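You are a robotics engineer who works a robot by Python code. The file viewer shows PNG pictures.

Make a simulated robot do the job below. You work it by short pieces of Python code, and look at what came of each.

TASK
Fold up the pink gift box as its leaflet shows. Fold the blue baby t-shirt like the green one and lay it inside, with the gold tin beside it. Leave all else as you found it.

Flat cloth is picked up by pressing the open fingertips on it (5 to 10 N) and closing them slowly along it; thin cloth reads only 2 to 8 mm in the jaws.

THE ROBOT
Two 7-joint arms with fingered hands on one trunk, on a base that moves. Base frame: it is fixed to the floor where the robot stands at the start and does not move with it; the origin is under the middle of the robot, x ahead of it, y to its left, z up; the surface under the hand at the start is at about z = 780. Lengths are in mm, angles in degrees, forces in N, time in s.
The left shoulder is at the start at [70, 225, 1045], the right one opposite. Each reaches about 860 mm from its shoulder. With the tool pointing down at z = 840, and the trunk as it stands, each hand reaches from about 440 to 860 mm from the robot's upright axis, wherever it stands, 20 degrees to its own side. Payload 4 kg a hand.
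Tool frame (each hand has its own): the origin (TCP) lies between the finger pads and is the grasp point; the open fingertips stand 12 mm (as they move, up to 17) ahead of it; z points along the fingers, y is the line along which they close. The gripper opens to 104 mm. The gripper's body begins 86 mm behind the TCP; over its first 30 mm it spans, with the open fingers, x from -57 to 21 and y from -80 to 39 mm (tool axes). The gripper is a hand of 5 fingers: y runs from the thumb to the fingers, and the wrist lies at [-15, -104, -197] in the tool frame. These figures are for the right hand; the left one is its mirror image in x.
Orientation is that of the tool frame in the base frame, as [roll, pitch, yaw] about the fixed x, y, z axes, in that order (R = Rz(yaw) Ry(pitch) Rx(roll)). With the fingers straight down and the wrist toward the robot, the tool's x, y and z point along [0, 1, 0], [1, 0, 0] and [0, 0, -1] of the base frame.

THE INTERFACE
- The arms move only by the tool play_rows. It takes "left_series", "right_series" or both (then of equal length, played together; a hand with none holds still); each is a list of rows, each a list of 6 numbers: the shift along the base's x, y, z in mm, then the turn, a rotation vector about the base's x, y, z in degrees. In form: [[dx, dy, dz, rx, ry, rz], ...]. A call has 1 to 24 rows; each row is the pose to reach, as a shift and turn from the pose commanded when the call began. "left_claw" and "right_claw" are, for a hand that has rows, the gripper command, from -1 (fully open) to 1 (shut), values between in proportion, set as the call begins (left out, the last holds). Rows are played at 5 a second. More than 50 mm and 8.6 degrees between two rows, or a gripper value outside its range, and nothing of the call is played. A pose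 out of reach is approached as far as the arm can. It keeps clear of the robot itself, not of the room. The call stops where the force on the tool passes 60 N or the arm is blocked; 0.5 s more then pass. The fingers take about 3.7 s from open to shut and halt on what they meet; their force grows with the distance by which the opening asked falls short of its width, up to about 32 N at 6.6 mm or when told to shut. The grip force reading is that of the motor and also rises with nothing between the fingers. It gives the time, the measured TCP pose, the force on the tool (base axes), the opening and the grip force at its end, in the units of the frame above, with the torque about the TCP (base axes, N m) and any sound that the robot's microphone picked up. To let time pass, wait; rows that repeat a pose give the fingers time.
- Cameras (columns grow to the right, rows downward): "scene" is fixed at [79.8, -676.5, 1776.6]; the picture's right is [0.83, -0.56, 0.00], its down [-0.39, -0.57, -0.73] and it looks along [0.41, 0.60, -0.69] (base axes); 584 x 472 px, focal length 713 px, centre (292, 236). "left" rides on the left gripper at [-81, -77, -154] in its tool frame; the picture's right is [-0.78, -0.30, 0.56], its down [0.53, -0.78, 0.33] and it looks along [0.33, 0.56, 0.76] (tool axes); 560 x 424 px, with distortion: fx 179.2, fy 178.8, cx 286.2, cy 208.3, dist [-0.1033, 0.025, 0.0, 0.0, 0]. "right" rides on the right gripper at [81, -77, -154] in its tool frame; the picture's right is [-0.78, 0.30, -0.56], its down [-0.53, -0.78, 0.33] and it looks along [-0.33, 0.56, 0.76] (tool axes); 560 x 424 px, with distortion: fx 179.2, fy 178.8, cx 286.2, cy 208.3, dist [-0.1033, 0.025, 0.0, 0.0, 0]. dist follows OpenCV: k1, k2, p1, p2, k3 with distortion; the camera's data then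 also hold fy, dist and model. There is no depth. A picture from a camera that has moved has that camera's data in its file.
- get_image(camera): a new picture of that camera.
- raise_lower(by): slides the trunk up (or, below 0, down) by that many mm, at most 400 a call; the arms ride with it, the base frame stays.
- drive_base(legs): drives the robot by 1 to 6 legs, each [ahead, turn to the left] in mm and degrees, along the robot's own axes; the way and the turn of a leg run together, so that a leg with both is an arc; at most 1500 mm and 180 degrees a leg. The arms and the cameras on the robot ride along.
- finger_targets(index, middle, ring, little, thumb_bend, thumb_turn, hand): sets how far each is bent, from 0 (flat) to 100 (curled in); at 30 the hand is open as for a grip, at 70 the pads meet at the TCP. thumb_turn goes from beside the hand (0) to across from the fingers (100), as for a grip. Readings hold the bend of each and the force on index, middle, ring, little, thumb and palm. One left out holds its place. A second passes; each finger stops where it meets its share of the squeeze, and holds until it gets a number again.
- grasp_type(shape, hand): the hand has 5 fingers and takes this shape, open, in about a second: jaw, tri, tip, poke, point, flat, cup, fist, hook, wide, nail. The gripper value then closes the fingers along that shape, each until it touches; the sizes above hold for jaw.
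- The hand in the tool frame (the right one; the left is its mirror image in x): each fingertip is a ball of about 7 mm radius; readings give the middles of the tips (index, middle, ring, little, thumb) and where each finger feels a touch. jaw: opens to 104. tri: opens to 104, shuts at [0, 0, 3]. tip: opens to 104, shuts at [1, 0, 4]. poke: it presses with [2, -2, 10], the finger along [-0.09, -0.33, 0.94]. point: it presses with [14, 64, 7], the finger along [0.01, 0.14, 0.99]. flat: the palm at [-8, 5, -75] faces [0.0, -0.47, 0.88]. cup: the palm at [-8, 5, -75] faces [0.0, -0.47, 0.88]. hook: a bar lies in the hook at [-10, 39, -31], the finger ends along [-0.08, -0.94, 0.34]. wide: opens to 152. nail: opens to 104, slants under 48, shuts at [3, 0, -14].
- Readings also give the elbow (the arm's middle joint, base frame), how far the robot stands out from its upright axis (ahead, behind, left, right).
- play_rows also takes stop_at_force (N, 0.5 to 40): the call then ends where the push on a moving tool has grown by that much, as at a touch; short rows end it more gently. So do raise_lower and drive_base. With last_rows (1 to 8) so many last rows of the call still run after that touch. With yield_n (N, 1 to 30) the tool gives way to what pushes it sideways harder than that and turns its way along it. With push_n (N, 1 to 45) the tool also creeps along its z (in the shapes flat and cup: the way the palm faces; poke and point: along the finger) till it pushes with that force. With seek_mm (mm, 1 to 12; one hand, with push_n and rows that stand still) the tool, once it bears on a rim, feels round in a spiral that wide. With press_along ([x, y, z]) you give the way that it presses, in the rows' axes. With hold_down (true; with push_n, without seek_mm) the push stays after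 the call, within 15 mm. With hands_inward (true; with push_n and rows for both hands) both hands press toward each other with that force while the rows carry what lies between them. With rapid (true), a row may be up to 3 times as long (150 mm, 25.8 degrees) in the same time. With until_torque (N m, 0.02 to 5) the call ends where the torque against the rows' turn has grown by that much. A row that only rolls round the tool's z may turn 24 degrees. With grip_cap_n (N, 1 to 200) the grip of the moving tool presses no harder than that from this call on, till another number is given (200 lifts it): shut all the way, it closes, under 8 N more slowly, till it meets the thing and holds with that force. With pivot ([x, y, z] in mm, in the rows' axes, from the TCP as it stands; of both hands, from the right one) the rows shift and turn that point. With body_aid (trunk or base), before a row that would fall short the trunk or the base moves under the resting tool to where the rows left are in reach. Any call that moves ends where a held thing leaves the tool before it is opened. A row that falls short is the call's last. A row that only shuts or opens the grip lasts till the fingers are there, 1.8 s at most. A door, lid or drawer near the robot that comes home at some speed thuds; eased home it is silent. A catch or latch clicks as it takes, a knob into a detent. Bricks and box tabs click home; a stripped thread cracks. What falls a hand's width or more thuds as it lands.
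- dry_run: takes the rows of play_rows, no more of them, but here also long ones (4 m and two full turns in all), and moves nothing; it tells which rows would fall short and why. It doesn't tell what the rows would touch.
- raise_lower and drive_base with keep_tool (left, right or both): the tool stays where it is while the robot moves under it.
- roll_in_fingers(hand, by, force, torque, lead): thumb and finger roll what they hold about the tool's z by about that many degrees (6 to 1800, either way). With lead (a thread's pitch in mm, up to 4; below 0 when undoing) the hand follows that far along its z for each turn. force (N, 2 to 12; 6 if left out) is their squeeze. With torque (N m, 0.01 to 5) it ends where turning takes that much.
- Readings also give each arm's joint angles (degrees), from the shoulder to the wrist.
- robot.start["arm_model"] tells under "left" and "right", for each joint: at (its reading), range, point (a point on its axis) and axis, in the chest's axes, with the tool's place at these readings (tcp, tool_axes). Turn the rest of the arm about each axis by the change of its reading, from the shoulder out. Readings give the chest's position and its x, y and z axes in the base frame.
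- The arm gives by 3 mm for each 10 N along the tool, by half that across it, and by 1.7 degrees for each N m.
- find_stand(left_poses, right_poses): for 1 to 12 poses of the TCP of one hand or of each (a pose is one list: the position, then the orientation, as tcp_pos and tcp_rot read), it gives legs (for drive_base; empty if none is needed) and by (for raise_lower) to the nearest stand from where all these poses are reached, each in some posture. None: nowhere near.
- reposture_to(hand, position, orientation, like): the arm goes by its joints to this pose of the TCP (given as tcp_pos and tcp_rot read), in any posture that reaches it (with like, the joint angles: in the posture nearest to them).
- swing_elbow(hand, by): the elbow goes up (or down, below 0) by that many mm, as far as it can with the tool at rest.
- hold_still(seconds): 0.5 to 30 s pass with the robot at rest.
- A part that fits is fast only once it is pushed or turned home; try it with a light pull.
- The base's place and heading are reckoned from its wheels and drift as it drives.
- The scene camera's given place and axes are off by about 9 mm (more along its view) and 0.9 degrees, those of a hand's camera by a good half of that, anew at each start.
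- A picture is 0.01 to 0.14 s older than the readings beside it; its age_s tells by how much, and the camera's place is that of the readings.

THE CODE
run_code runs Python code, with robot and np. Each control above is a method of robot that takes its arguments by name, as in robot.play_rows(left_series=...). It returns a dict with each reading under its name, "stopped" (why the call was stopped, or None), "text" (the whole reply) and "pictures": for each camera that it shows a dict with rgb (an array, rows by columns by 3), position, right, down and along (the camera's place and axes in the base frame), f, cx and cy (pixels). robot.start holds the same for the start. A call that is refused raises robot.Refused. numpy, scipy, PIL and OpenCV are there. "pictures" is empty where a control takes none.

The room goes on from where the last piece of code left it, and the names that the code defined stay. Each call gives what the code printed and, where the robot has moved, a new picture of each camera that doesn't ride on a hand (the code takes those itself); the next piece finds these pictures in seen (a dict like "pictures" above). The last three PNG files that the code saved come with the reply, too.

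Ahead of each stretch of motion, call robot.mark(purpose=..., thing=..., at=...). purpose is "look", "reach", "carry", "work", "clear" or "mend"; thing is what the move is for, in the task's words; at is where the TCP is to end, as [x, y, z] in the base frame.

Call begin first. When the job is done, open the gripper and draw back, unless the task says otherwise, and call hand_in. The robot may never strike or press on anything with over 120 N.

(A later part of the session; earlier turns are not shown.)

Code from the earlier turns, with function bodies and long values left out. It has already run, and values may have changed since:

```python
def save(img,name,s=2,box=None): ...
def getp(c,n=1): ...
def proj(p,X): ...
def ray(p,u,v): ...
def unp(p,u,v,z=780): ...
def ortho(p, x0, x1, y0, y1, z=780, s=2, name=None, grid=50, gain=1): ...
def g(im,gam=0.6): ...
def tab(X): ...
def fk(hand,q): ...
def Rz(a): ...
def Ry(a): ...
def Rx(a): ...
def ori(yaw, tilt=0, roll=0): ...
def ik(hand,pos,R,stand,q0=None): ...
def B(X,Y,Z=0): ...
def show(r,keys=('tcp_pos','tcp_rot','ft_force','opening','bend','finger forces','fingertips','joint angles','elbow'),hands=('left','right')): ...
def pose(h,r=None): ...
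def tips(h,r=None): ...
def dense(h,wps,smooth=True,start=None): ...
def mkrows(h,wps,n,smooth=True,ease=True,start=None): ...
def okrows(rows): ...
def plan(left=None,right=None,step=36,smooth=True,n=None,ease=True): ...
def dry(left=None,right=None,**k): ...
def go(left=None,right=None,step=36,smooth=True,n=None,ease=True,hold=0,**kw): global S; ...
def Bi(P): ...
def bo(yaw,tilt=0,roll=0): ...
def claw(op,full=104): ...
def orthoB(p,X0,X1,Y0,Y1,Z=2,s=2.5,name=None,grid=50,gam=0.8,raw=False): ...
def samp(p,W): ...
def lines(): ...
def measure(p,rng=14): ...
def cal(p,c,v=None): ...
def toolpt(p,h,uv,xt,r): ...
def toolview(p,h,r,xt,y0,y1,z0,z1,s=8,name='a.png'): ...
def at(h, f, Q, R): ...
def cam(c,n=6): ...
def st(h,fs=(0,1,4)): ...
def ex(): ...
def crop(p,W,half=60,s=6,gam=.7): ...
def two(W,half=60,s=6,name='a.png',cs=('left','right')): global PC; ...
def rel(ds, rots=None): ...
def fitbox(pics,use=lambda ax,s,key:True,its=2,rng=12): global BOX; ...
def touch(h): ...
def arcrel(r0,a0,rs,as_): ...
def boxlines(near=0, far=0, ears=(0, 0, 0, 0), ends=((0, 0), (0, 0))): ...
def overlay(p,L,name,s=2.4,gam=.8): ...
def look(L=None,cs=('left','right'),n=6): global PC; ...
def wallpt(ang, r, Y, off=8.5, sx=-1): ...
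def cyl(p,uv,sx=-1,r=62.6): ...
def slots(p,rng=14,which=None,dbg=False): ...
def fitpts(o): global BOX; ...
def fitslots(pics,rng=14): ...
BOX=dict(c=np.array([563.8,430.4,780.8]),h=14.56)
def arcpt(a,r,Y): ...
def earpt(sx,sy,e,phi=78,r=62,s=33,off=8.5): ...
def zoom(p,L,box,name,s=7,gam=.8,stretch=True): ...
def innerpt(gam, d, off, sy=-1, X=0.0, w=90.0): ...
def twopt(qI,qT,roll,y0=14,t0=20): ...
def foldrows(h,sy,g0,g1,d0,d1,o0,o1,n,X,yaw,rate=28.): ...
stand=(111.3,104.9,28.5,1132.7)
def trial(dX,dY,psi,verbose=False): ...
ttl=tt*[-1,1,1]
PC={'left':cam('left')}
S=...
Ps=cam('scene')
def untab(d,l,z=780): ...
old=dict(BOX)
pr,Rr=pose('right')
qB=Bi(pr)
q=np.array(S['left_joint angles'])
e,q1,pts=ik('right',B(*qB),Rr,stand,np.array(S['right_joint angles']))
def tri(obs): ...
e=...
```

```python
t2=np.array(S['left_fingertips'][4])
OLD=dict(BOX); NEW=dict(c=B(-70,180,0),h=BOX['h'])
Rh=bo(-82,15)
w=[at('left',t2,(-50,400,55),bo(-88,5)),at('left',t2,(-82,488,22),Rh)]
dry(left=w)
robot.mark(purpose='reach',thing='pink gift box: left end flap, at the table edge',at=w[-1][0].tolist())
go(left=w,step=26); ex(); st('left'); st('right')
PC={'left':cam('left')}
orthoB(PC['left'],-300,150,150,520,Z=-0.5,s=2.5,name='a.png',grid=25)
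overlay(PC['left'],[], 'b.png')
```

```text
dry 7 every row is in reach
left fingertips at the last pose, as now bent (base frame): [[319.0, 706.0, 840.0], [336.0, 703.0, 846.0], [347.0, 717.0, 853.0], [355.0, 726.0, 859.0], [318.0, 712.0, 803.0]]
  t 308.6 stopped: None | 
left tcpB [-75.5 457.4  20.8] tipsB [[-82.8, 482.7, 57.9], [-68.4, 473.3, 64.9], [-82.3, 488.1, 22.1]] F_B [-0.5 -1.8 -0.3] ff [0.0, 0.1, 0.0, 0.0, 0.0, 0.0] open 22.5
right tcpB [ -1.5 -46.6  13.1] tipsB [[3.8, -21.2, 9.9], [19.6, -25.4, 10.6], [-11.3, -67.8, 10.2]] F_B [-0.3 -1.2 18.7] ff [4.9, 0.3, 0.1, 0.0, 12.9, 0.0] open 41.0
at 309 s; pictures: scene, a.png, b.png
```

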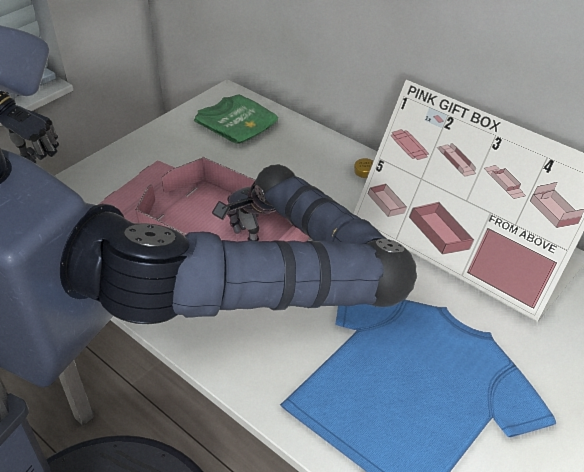

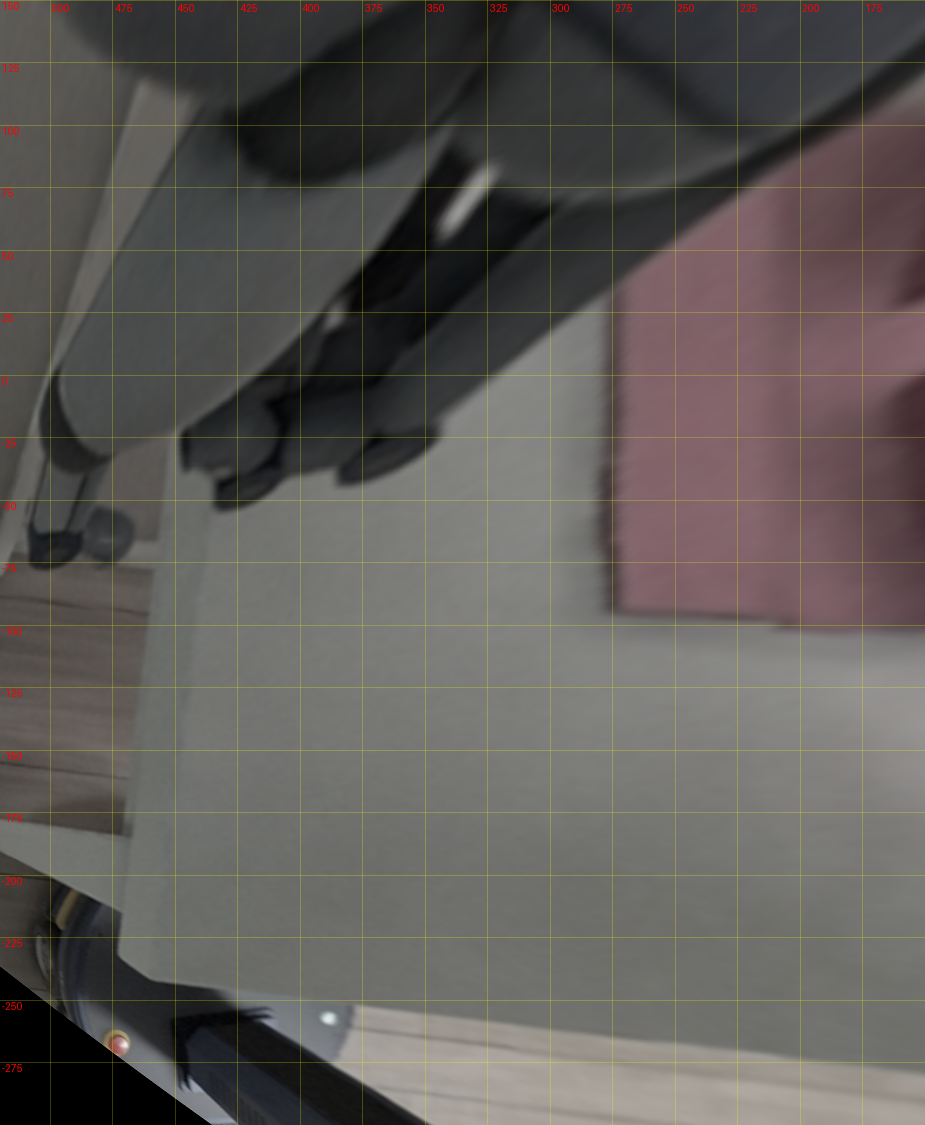

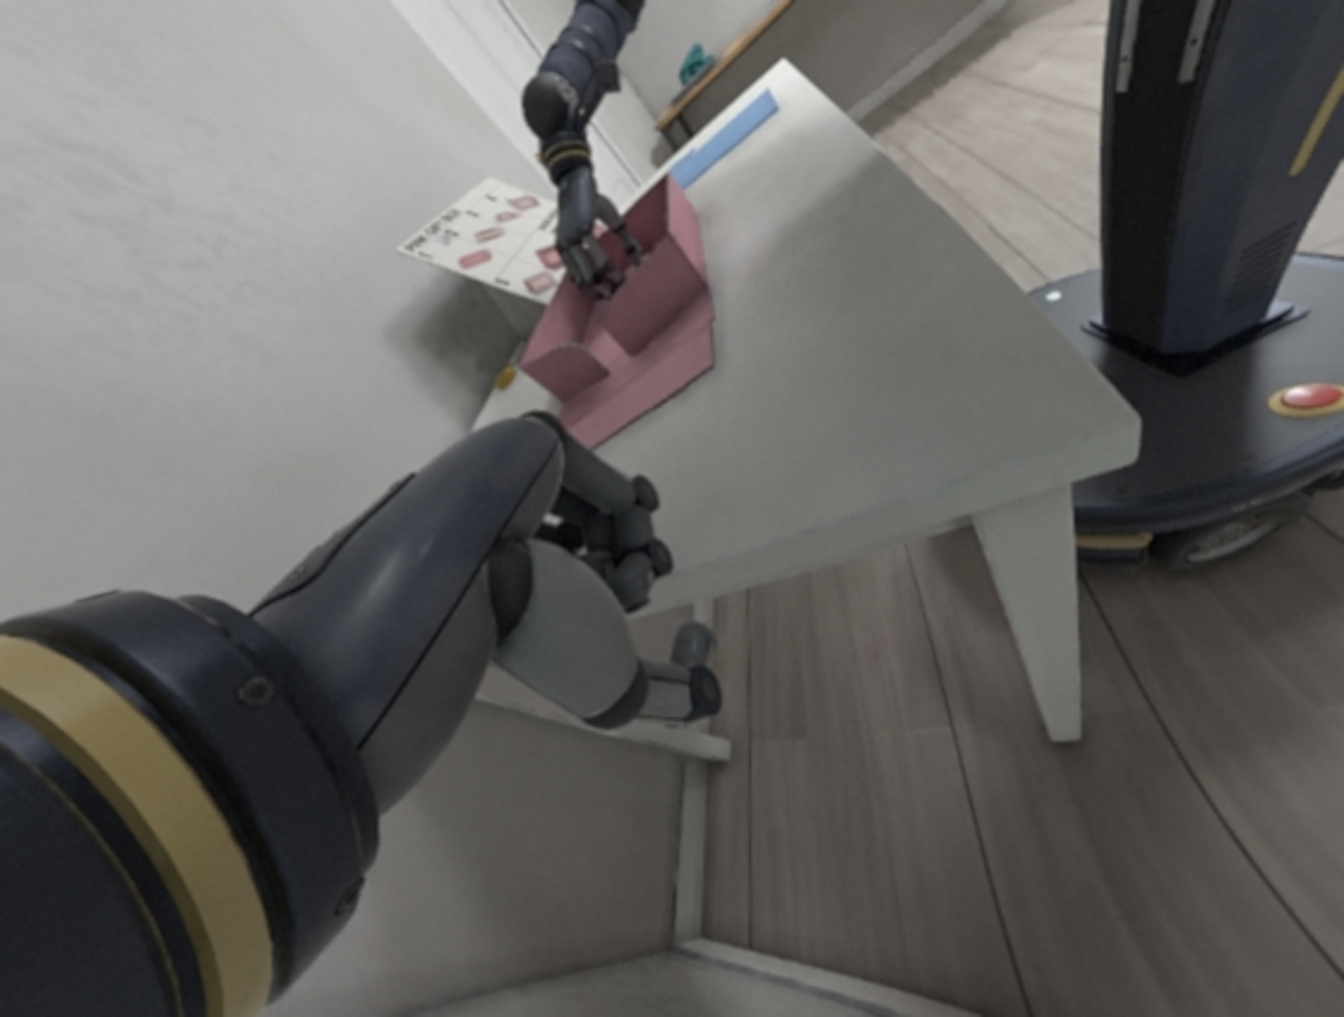

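```python
n=13; f=np.arange(1,n+1)/n; f=f*f*(3-2*f)
rows=rel([(-70*a,187*a,0) for a in np.r_[f,1]])
print(robot.dry_run(right_series=rows)['text'][:200])
robot.mark(purpose='carry',thing='pink gift box',at=B(-71,140,13).tolist())
S=robot.play_rows(right_series=rows,push_n=12,press_along=[0,0,-1],hold_down=True)
BOX['c']=B(-70,186,0)
ex(); st('right'); st('left')
PC={c:cam(c,6) for c in ('left','right')}
print([slots(PC[c],20) for c in PC])
orthoB(PC['left'],-160,120,150,340,Z=1,s=4,name='a.png',grid=20)
overlay(PC['right'],boxlines(87,87,(65,90,67,90),((0,0),(90,180))), 'b.png')
overlay(PC['left'],boxlines(87,87,(65,90,67,90),((0,0),(90,180))), 'c.png')
```

```text
every row is in reach
right fingertips at the last pose, as now bent (base frame): [[451.0, 416.0, 781.0], [469.0, 418.0, 781.0], [485.0, 419.0, 784.0], [501.0, 420.0, 796.0], [455.0, 367.0, 782.0]]
  t 311.6 stopped: None | 
right tcpB [ -1.5 -46.7  13.5] tipsB [[4.2, -19.5, 9.3], [19.5, -25.5, 10.8], [-12.5, -76.0, 10.5]] F_B [-0.  -3.6 11.5] ff [2.7, 0.1, 0.1, 0.1, 10.3, 0.0] open 43.5
left tcpB [ -5.  271.   21.4] tipsB [[-12.3, 296.3, 58.4], [2.1, 286.9, 65.5], [-11.7, 301.6, 22.6]] F_B [-0.2 -0.8 -0.7] ff [0.0, 0.0, 0.1, 0.0, 0.0, 0.1] open 22.5
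[[], []]
at 312 s; pictures: scene, a.png, b.png, c.png
```

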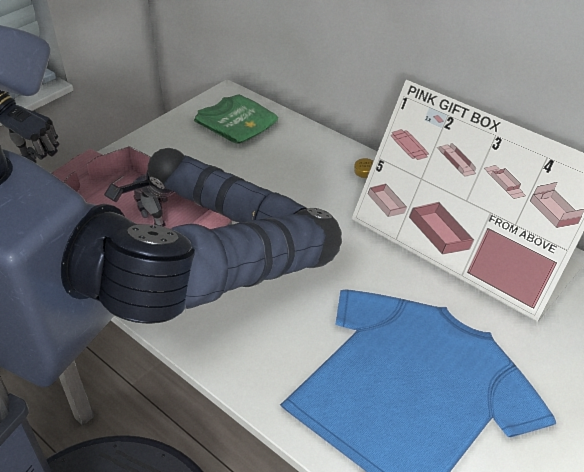

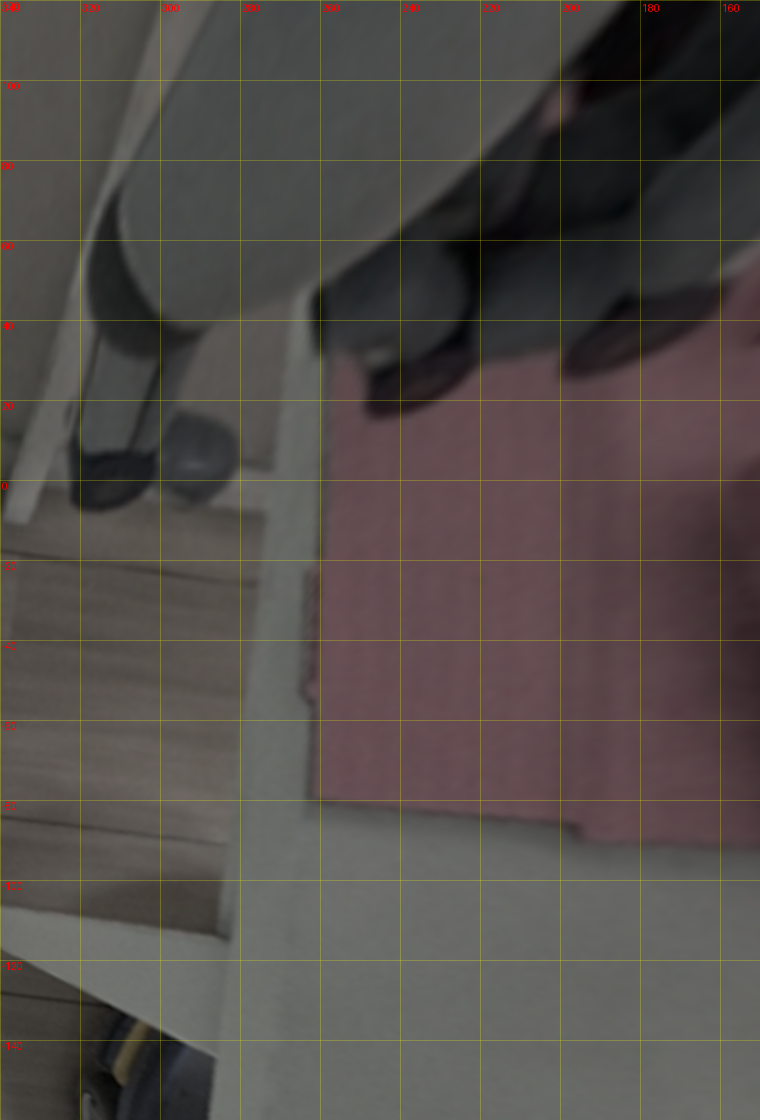

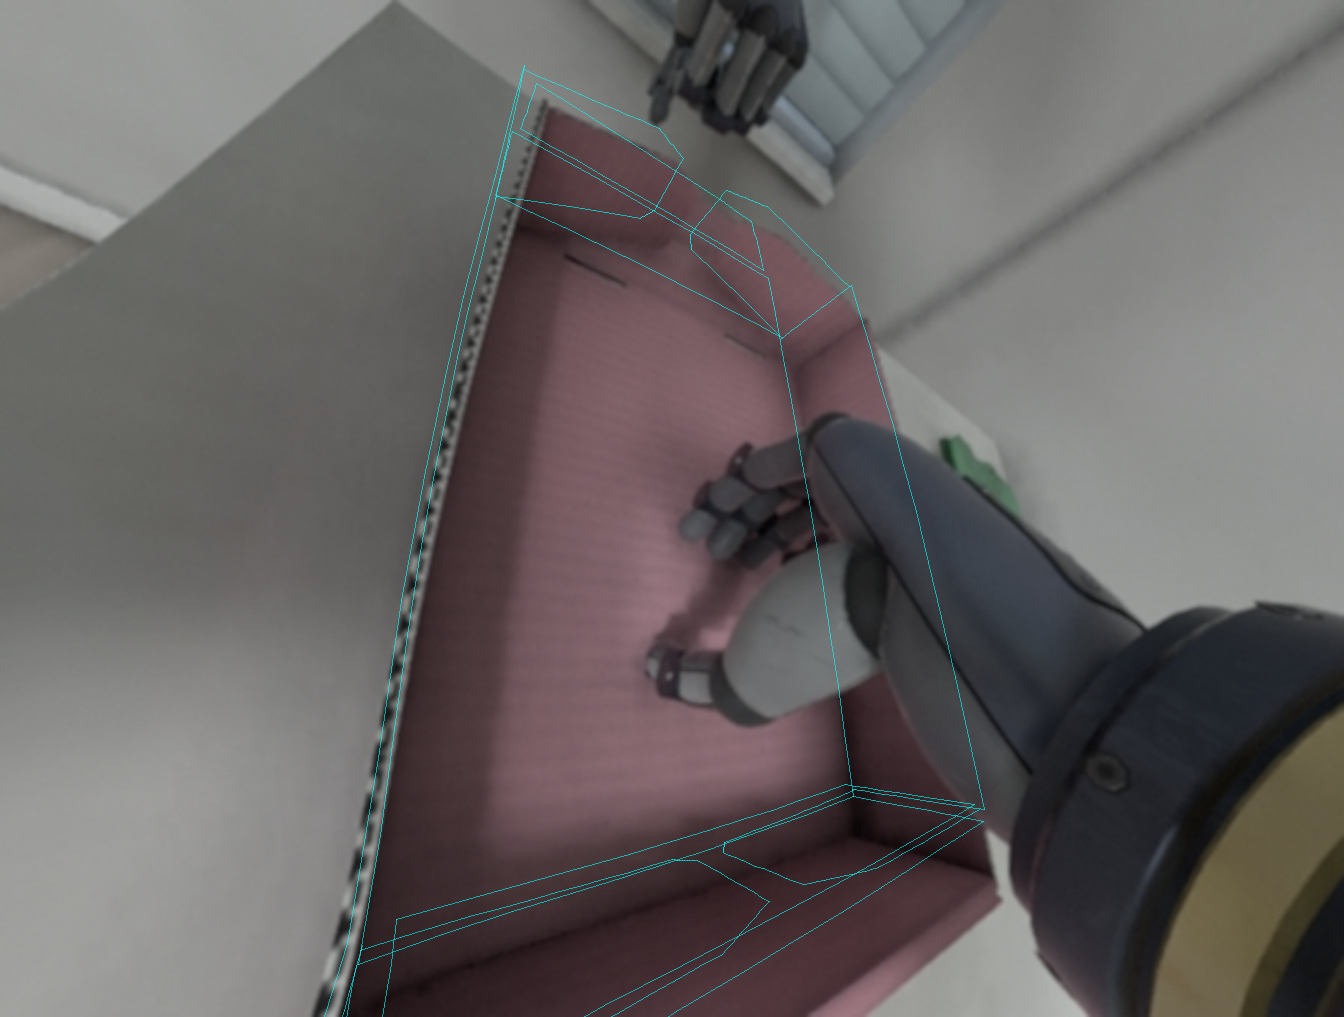

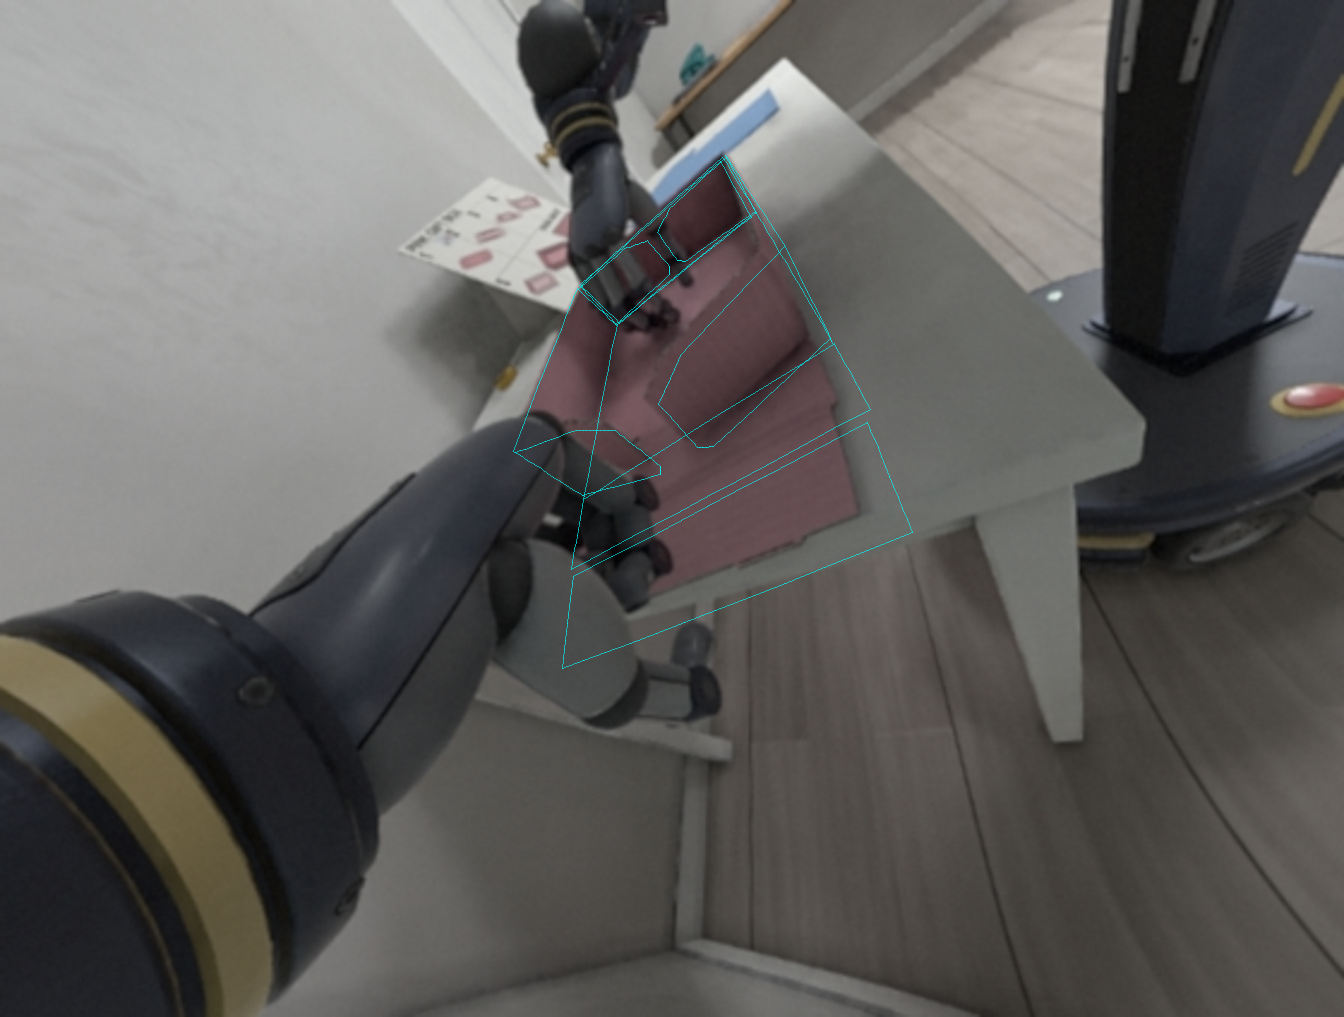

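```python
S=robot.play_rows(right_series=rel([(-1,3,0),(-2,8,0),(-3,14,0),(-4,20,0),(-5,24,0),(-5,26,0),(-5,26,0)]),push_n=16,press_along=[0,0,-1],hold_down=True)
BOX['c']=B(2,2,0); BOX['h']-=2.3
ex(); st('right'); st('left')
PC={c:cam(c,6) for c in ('left','right')}
print([slots(PC[c],20) for c in PC])
orthoB(PC['left'],-160,120,150,340,Z=1,s=4,name='a.png',grid=20)
orthoB(PC['right'],-130,130,-170,200,Z=1.5,s=3,name='b.png',grid=20)
overlay(PC['right'],boxlines(87,87,(65,90,67,90),((0,0),(90,180))), 'c.png')
```

```text
t 313.2 stopped: None | 
right tcpB [ -7.6 -23.1  13.5] tipsB [[-3.0, 4.3, 9.2], [12.5, -1.0, 10.7], [-17.4, -52.8, 10.5]] F_B [-0.5 -4.1 15.5] ff [3.9, 0.1, 0.0, 0.0, 10.7, 0.1] open 43.8
left tcpB [-17.8 268.3  21.3] tipsB [[-26.1, 293.3, 58.3], [-11.4, 284.5, 65.4], [-25.8, 298.6, 22.5]] F_B [-0.1 -0.2 -0.4] ff [0.1, 0.0, 0.1, 0.0, 0.0, 0.0] open 22.5
[[], [(53.5, 142.3, np.float64(56.75), np.float64(128.40854156140261), np.float64(0.0032763240287929027)), (-53.5, 142.3, np.float64(-55.25), np.float64(129.72303193806184), np.float64(0.0037873219734709694))]]
at 313 s; pictures: scene, a.png, b.png, c.png
```

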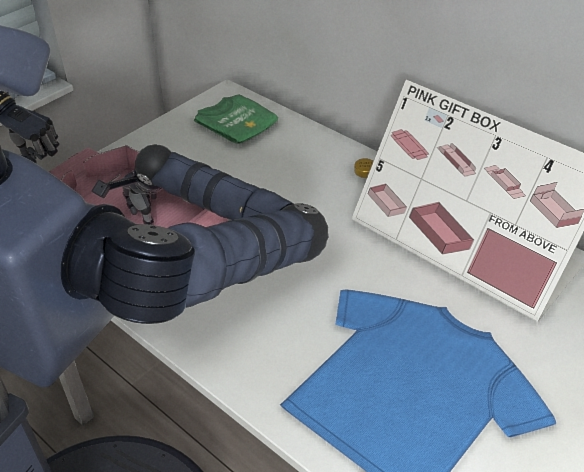

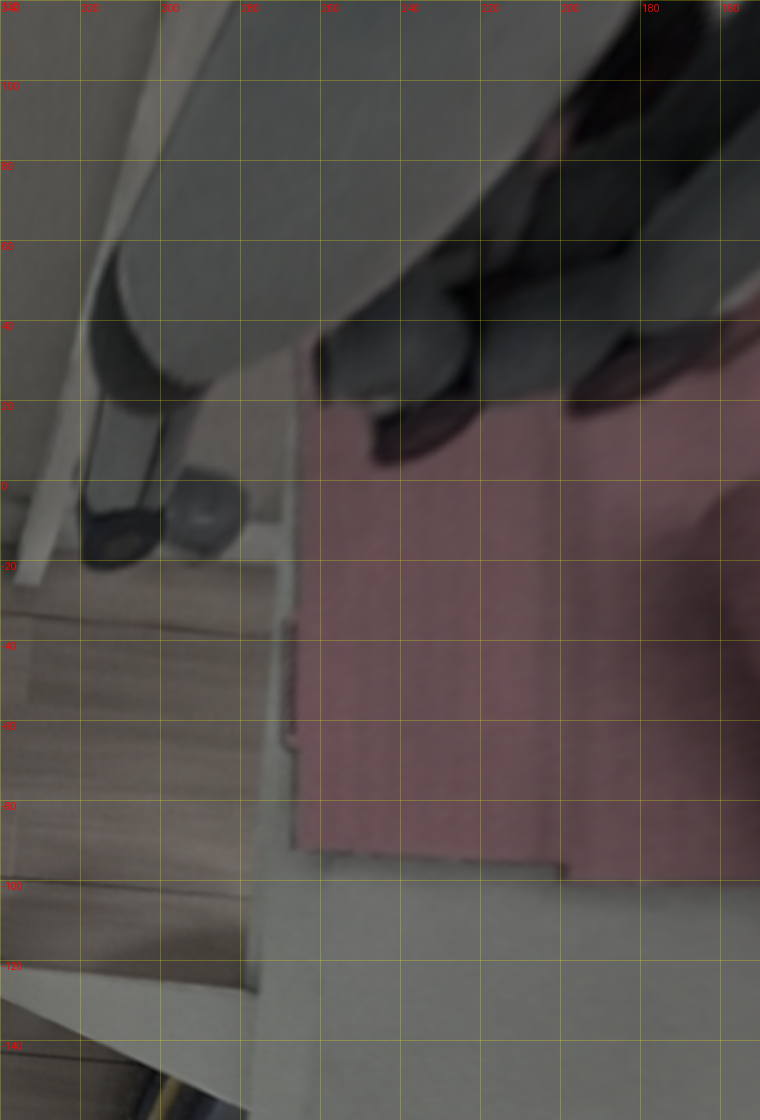

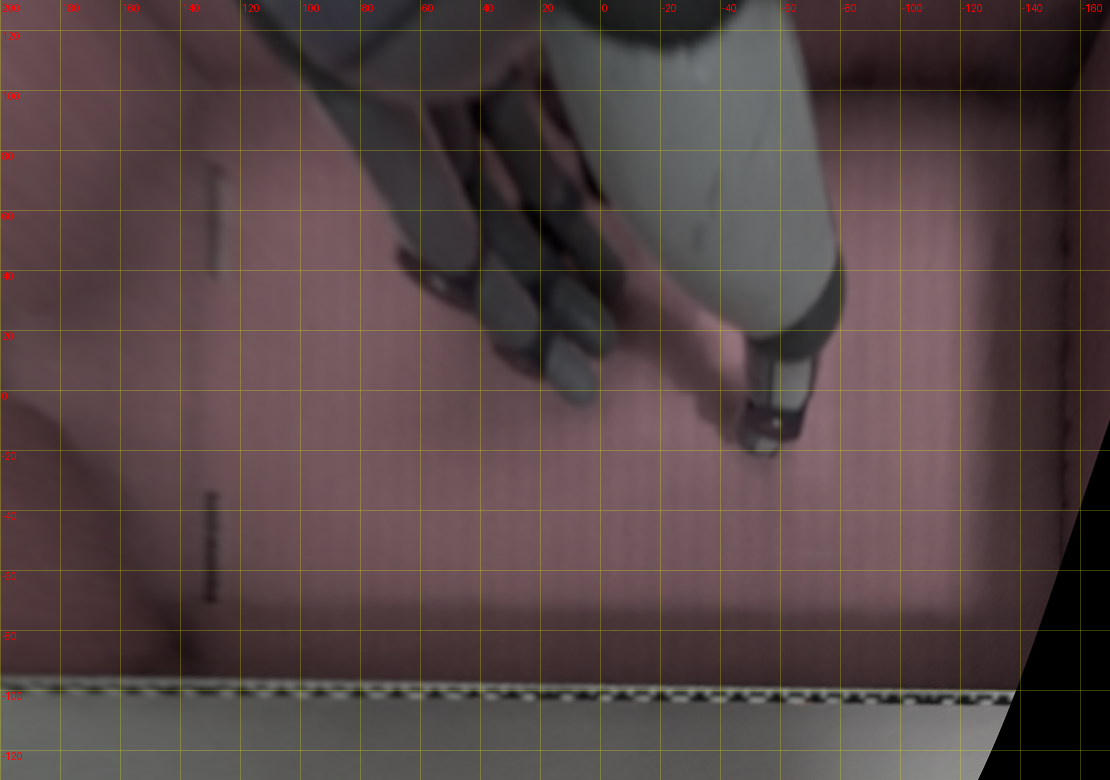

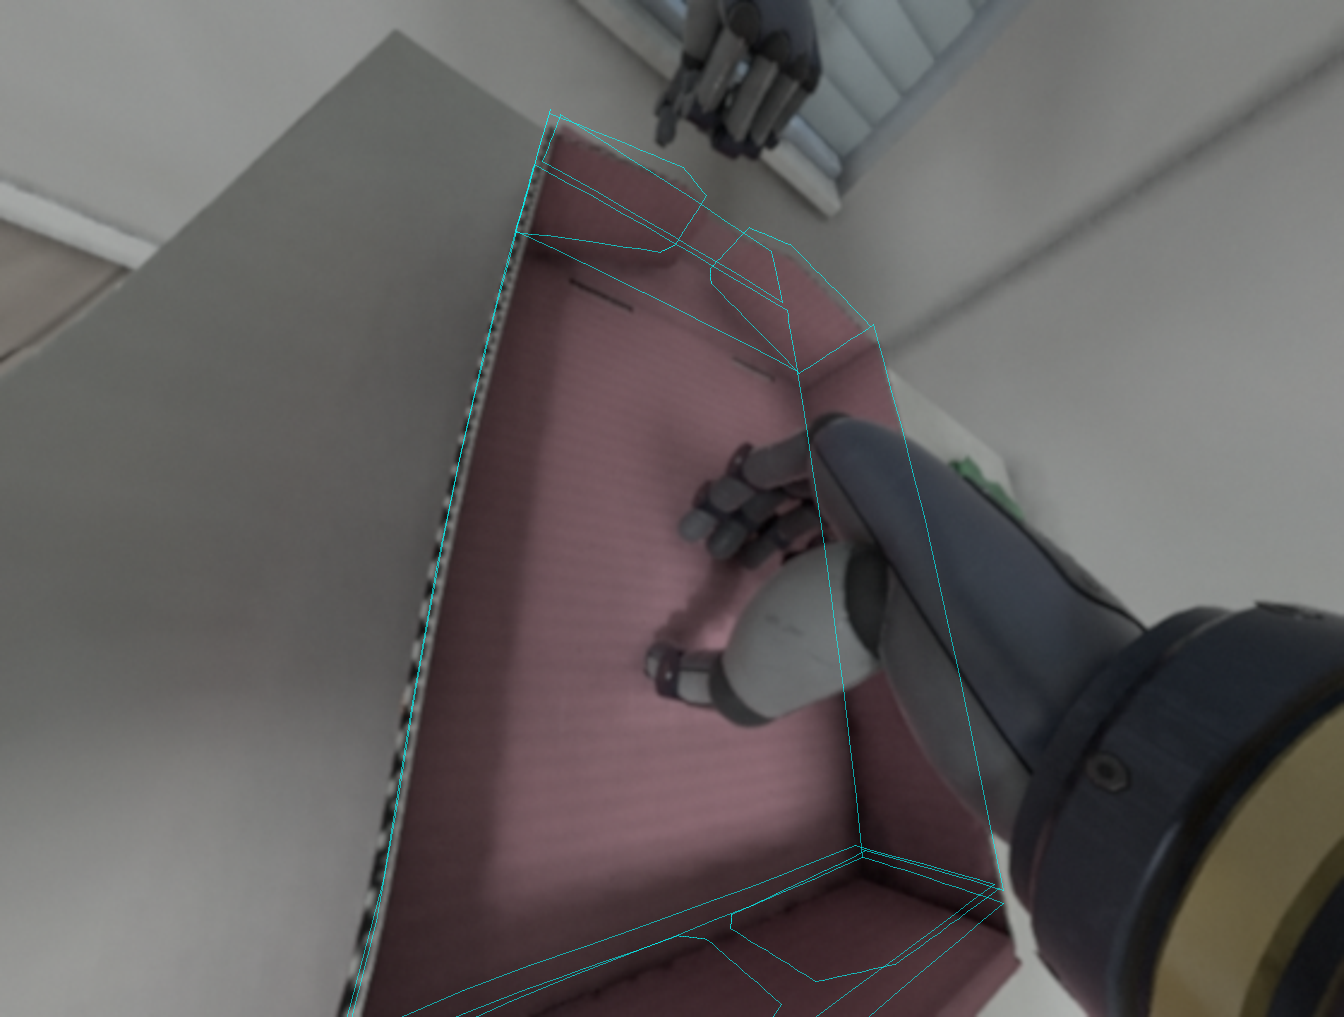

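```python
BOX['c']=B(0.75,-13.2,0); BOX['h']-=0.7
print('table edge',[Bi(OLD['c']+Rz(OLD['h'])@np.array([x,y,0.])).round(1) for x,y in ((-125,446),(-75,440),(-30,434.5))])
t2=np.array(S['left_fingertips'][4])
def ballarc(al,r,X=10): a=np.radians(al); return (X,148.4+r*np.cos(a)+8*np.sin(a),1+r*np.sin(a)-8*np.cos(a))
Rh=bo(-81,15)
w1=[at('left',t2,q,Rh) for q in [(0,304,6),(10,294,-9),(11,284,-11),(12,275.5,-10)]]
dry(left=w1)
robot.mark(purpose='reach',thing='pink gift box: left end flap',at=w1[-1][0].tolist())
go(left=w1,step=9); ex(); st('left'); touch('left')
PC={'left':cam('left')}; zoom(PC['left'],boxlines(87,87,(67,90,67,90),((0,0),(90,180))),(240,180,380,300),'a.png',s=8,stretch=False)
w2=[at('left',t2,(12,275,0),Rh),at('left',t2,(12,272,10),Rh)]+[at('left',t2,ballarc(al,r),bo(-81-8*al/90,15-9*al/90)) for al,r in [(16,119),(28,116),(40,114),(52,113),(64,112),(76,112),(88,112),(97,112)]]
dry(left=w2,step=14)
```

```text
table edge [array([-71.3, 267.9,   0. ]), array([-21.1, 264.5,   0. ]), array([ 24.1, 261.3,   0. ])]
dry 3 every row is in reach
left fingertips at the last pose, as now bent (base frame): [[371.0, 685.0, 807.0], [387.0, 682.0, 814.0], [399.0, 695.0, 821.0], [408.0, 704.0, 827.0], [370.0, 691.0, 770.0]]
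  t 315.6 stopped: None | 
left tcpB [ 19.3 245.  -10.8] tipsB [[11.6, 270.2, 26.2], [26.1, 261.0, 33.3], [12.2, 275.5, -9.6]] F_B [-1.2  1.4 -1.2] ff [0.0, 0.0, 0.0, 0.0, 0.0, 0.0] open 22.5
dry 14 every row is in reach
left fingertips at the last pose, as now bent (base frame): [[412.0, 553.0, 928.0], [428.0, 546.0, 933.0], [442.0, 556.0, 941.0], [452.0, 562.0, 948.0], [410.0, 565.0, 893.0]]
at 316 s; pictures: scene, a.png
```

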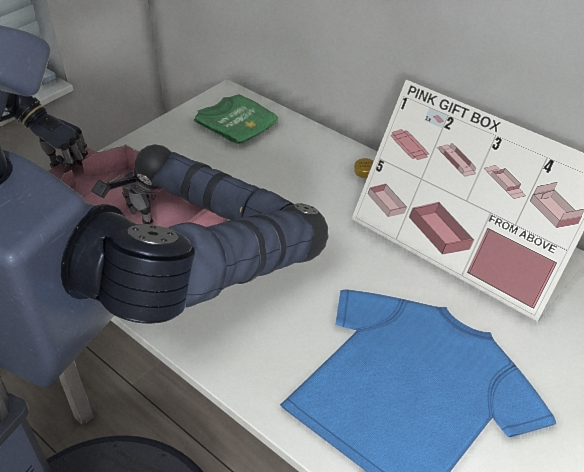

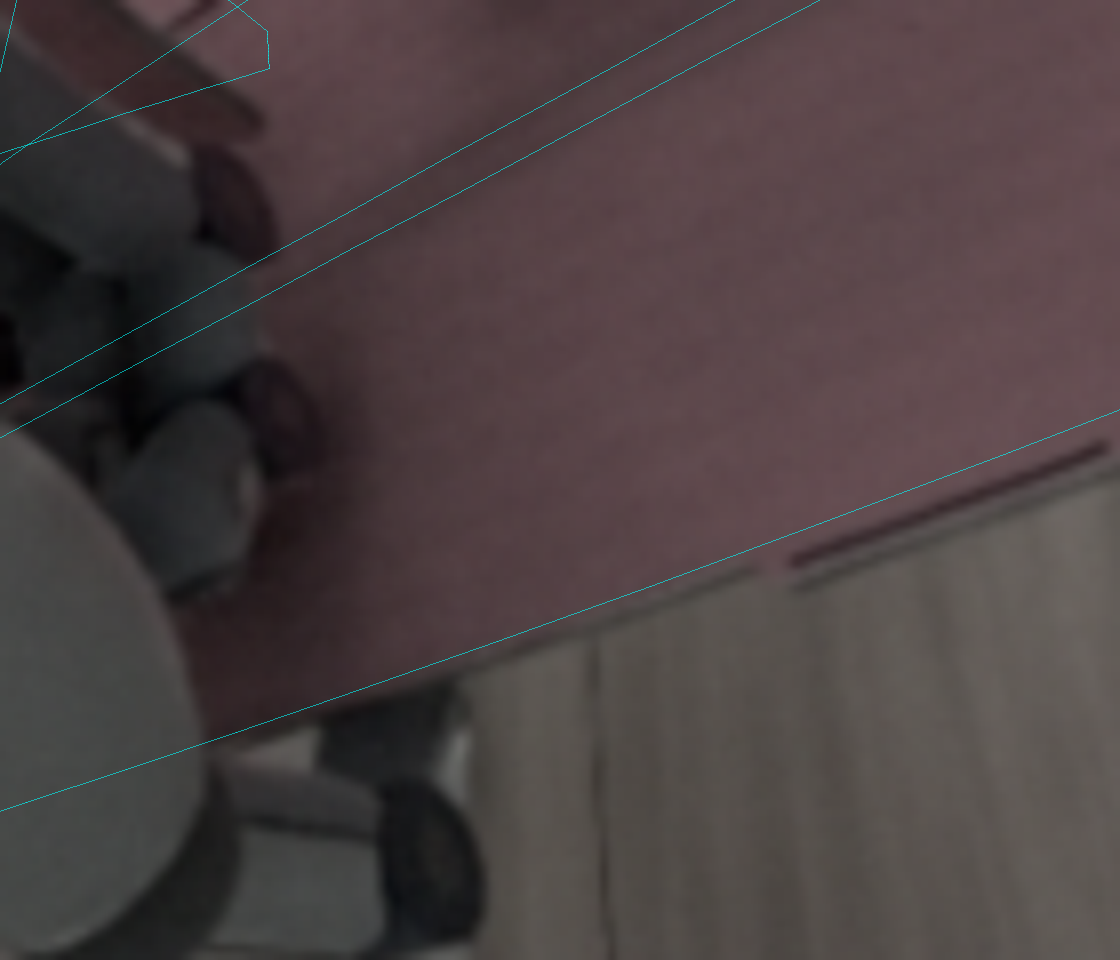

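```python
robot.mark(purpose='work',thing='pink gift box: left end wall',at=w2[-1][0].tolist())
go(left=w2,step=12); ex(); st('left'); touch('left'); st('right')
look(boxlines(87,87,(90,90,90,90),((88,20),(90,180))))
print([slots(PC[c],14) for c in PC])
```

```text
t 319.9 stopped: None | 
left tcpB [ 12.4 112.5 106.1] tipsB [[8.6, 132.0, 146.9], [21.7, 119.8, 152.0], [10.8, 144.4, 109.5]] F_B [-0.1  1.8 -2.2] ff [0.0, 0.0, 0.1, 0.1, 0.0, 0.1] open 24.2
right tcpB [-8.3 -9.4 13.5] tipsB [[-3.0, 19.7, 9.3], [11.6, 13.0, 10.8], [-18.6, -37.7, 10.6]] F_B [-0.4 -3.  15.7] ff [3.5, 0.1, 0.0, 0.0, 11.3, 0.0] open 43.8
[[], [(53.5, 142.3, np.float64(53.5), np.float64(144.65224504352335), np.float64(0.0033612007451181303)), (-53.5, 142.3, np.float64(-56.5), np.float64(144.94968485937113), np.float64(0.003922852107627574))]]
at 320 s; pictures: scene, a.png, b.png
```

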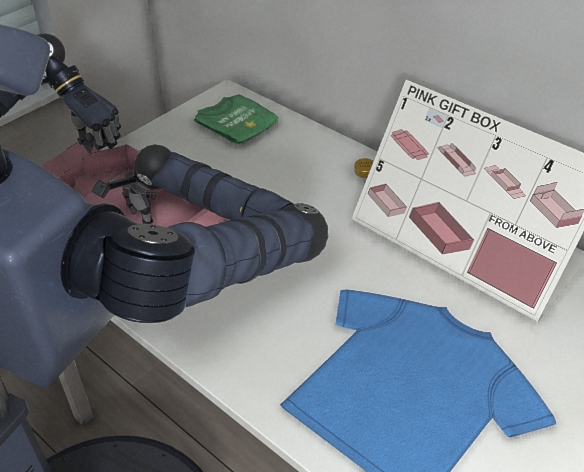

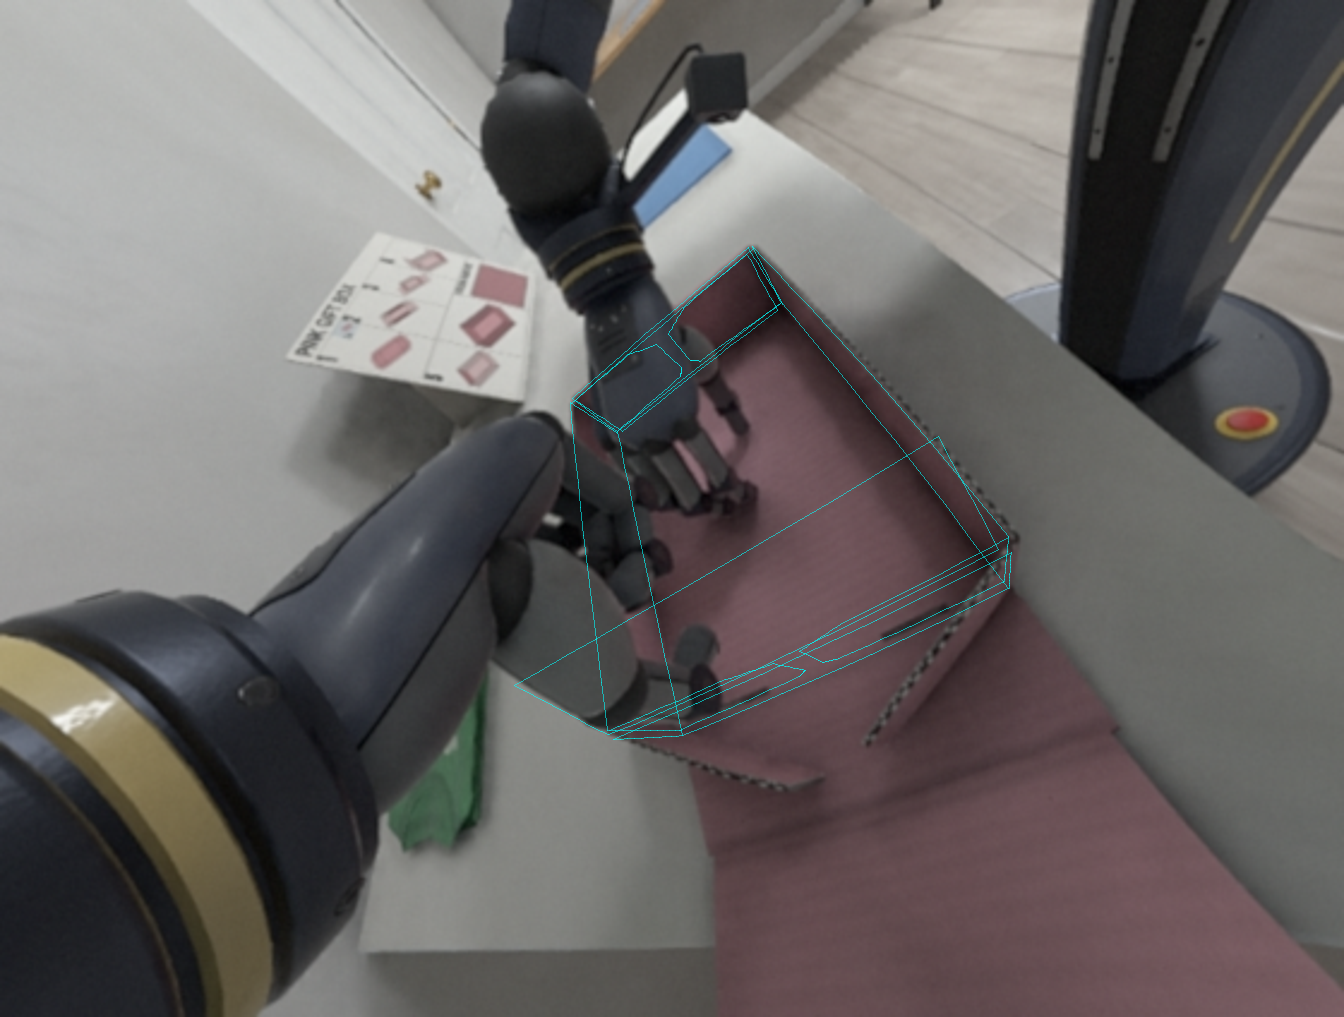

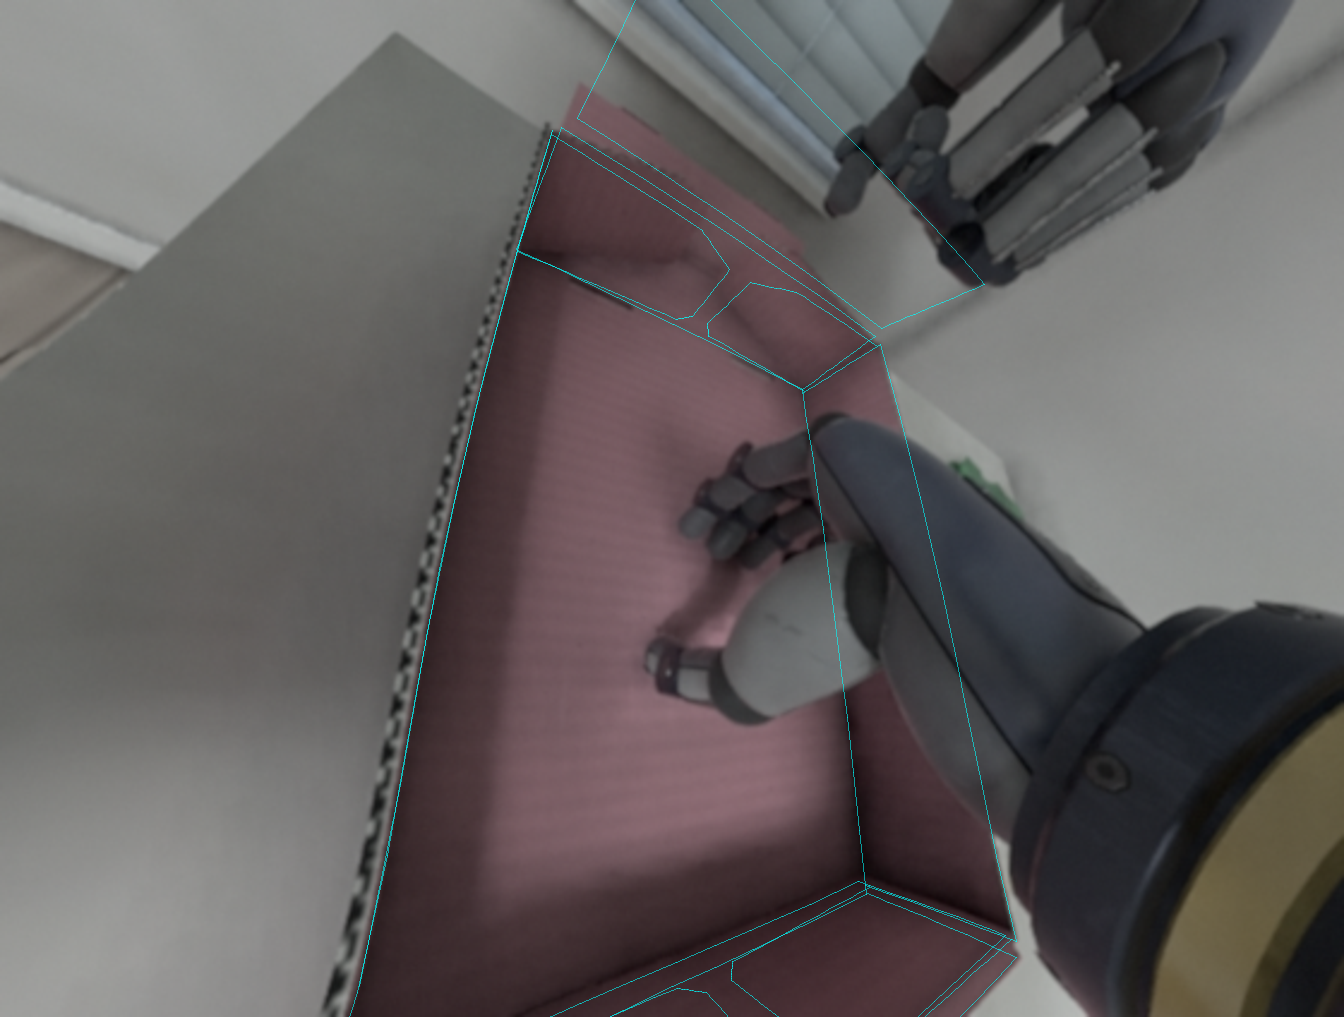

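```python
BOX['c']=B(-0.5,1,0)
for c,(u,v),X in [('right',(581,85),-95),('right',(800,243),95),('left',(1115,731),-102),('left',(712,856),102)]:
    p=PC[c]; d=ray(p,u/2.4,v/2.4)@Rz(BOX['h']); o=Bi(p['position'])
    print(c,X,[(o+d*(z-o[2])/d[2]).round(1).tolist() for z in (2,10,20,30,40,50)])
zoom(PC['right'],boxlines(87,87,(64,90,64,90),((10,15),(90,180))),(200,20,380,180),'a.png',s=7,stretch=False)
zoom(PC['left'],boxlines(87,87,(64,90,64,90),((10,15),(90,180))),(240,200,560,424),'b.png',s=4,stretch=False)
Ps=cam('scene'); zoom(Ps,boxlines(87,87,(64,90,64,90),((10,15),(90,180))),(20,110,180,230),'c.png',s=8,stretch=False)
```

```text
right -95 [[-91.4, 346.7, 2.0], [-92.3, 326.7, 10.0], [-93.4, 301.6, 20.0], [-94.6, 276.6, 30.0], [-95.7, 251.6, 40.0], [-96.9, 226.5, 50.0]]
right 95 [[136.9, 344.0, 2.0], [124.5, 324.1, 10.0], [108.9, 299.2, 20.0], [93.4, 274.4, 30.0], [77.8, 249.5, 40.0], [62.2, 224.6, 50.0]]
left -102 [[-101.2, 213.6, 2.0], [-100.1, 213.1, 10.0], [-98.8, 212.6, 20.0], [-97.5, 212.0, 30.0], [-96.2, 211.4, 40.0], [-94.9, 210.9, 50.0]]
left 102 [[99.7, 213.2, 2.0], [94.2, 212.8, 10.0], [87.3, 212.2, 20.0], [80.4, 211.7, 30.0], [73.5, 211.1, 40.0], [66.6, 210.6, 50.0]]
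at 320 s; pictures: a.png, b.png, c.png
```

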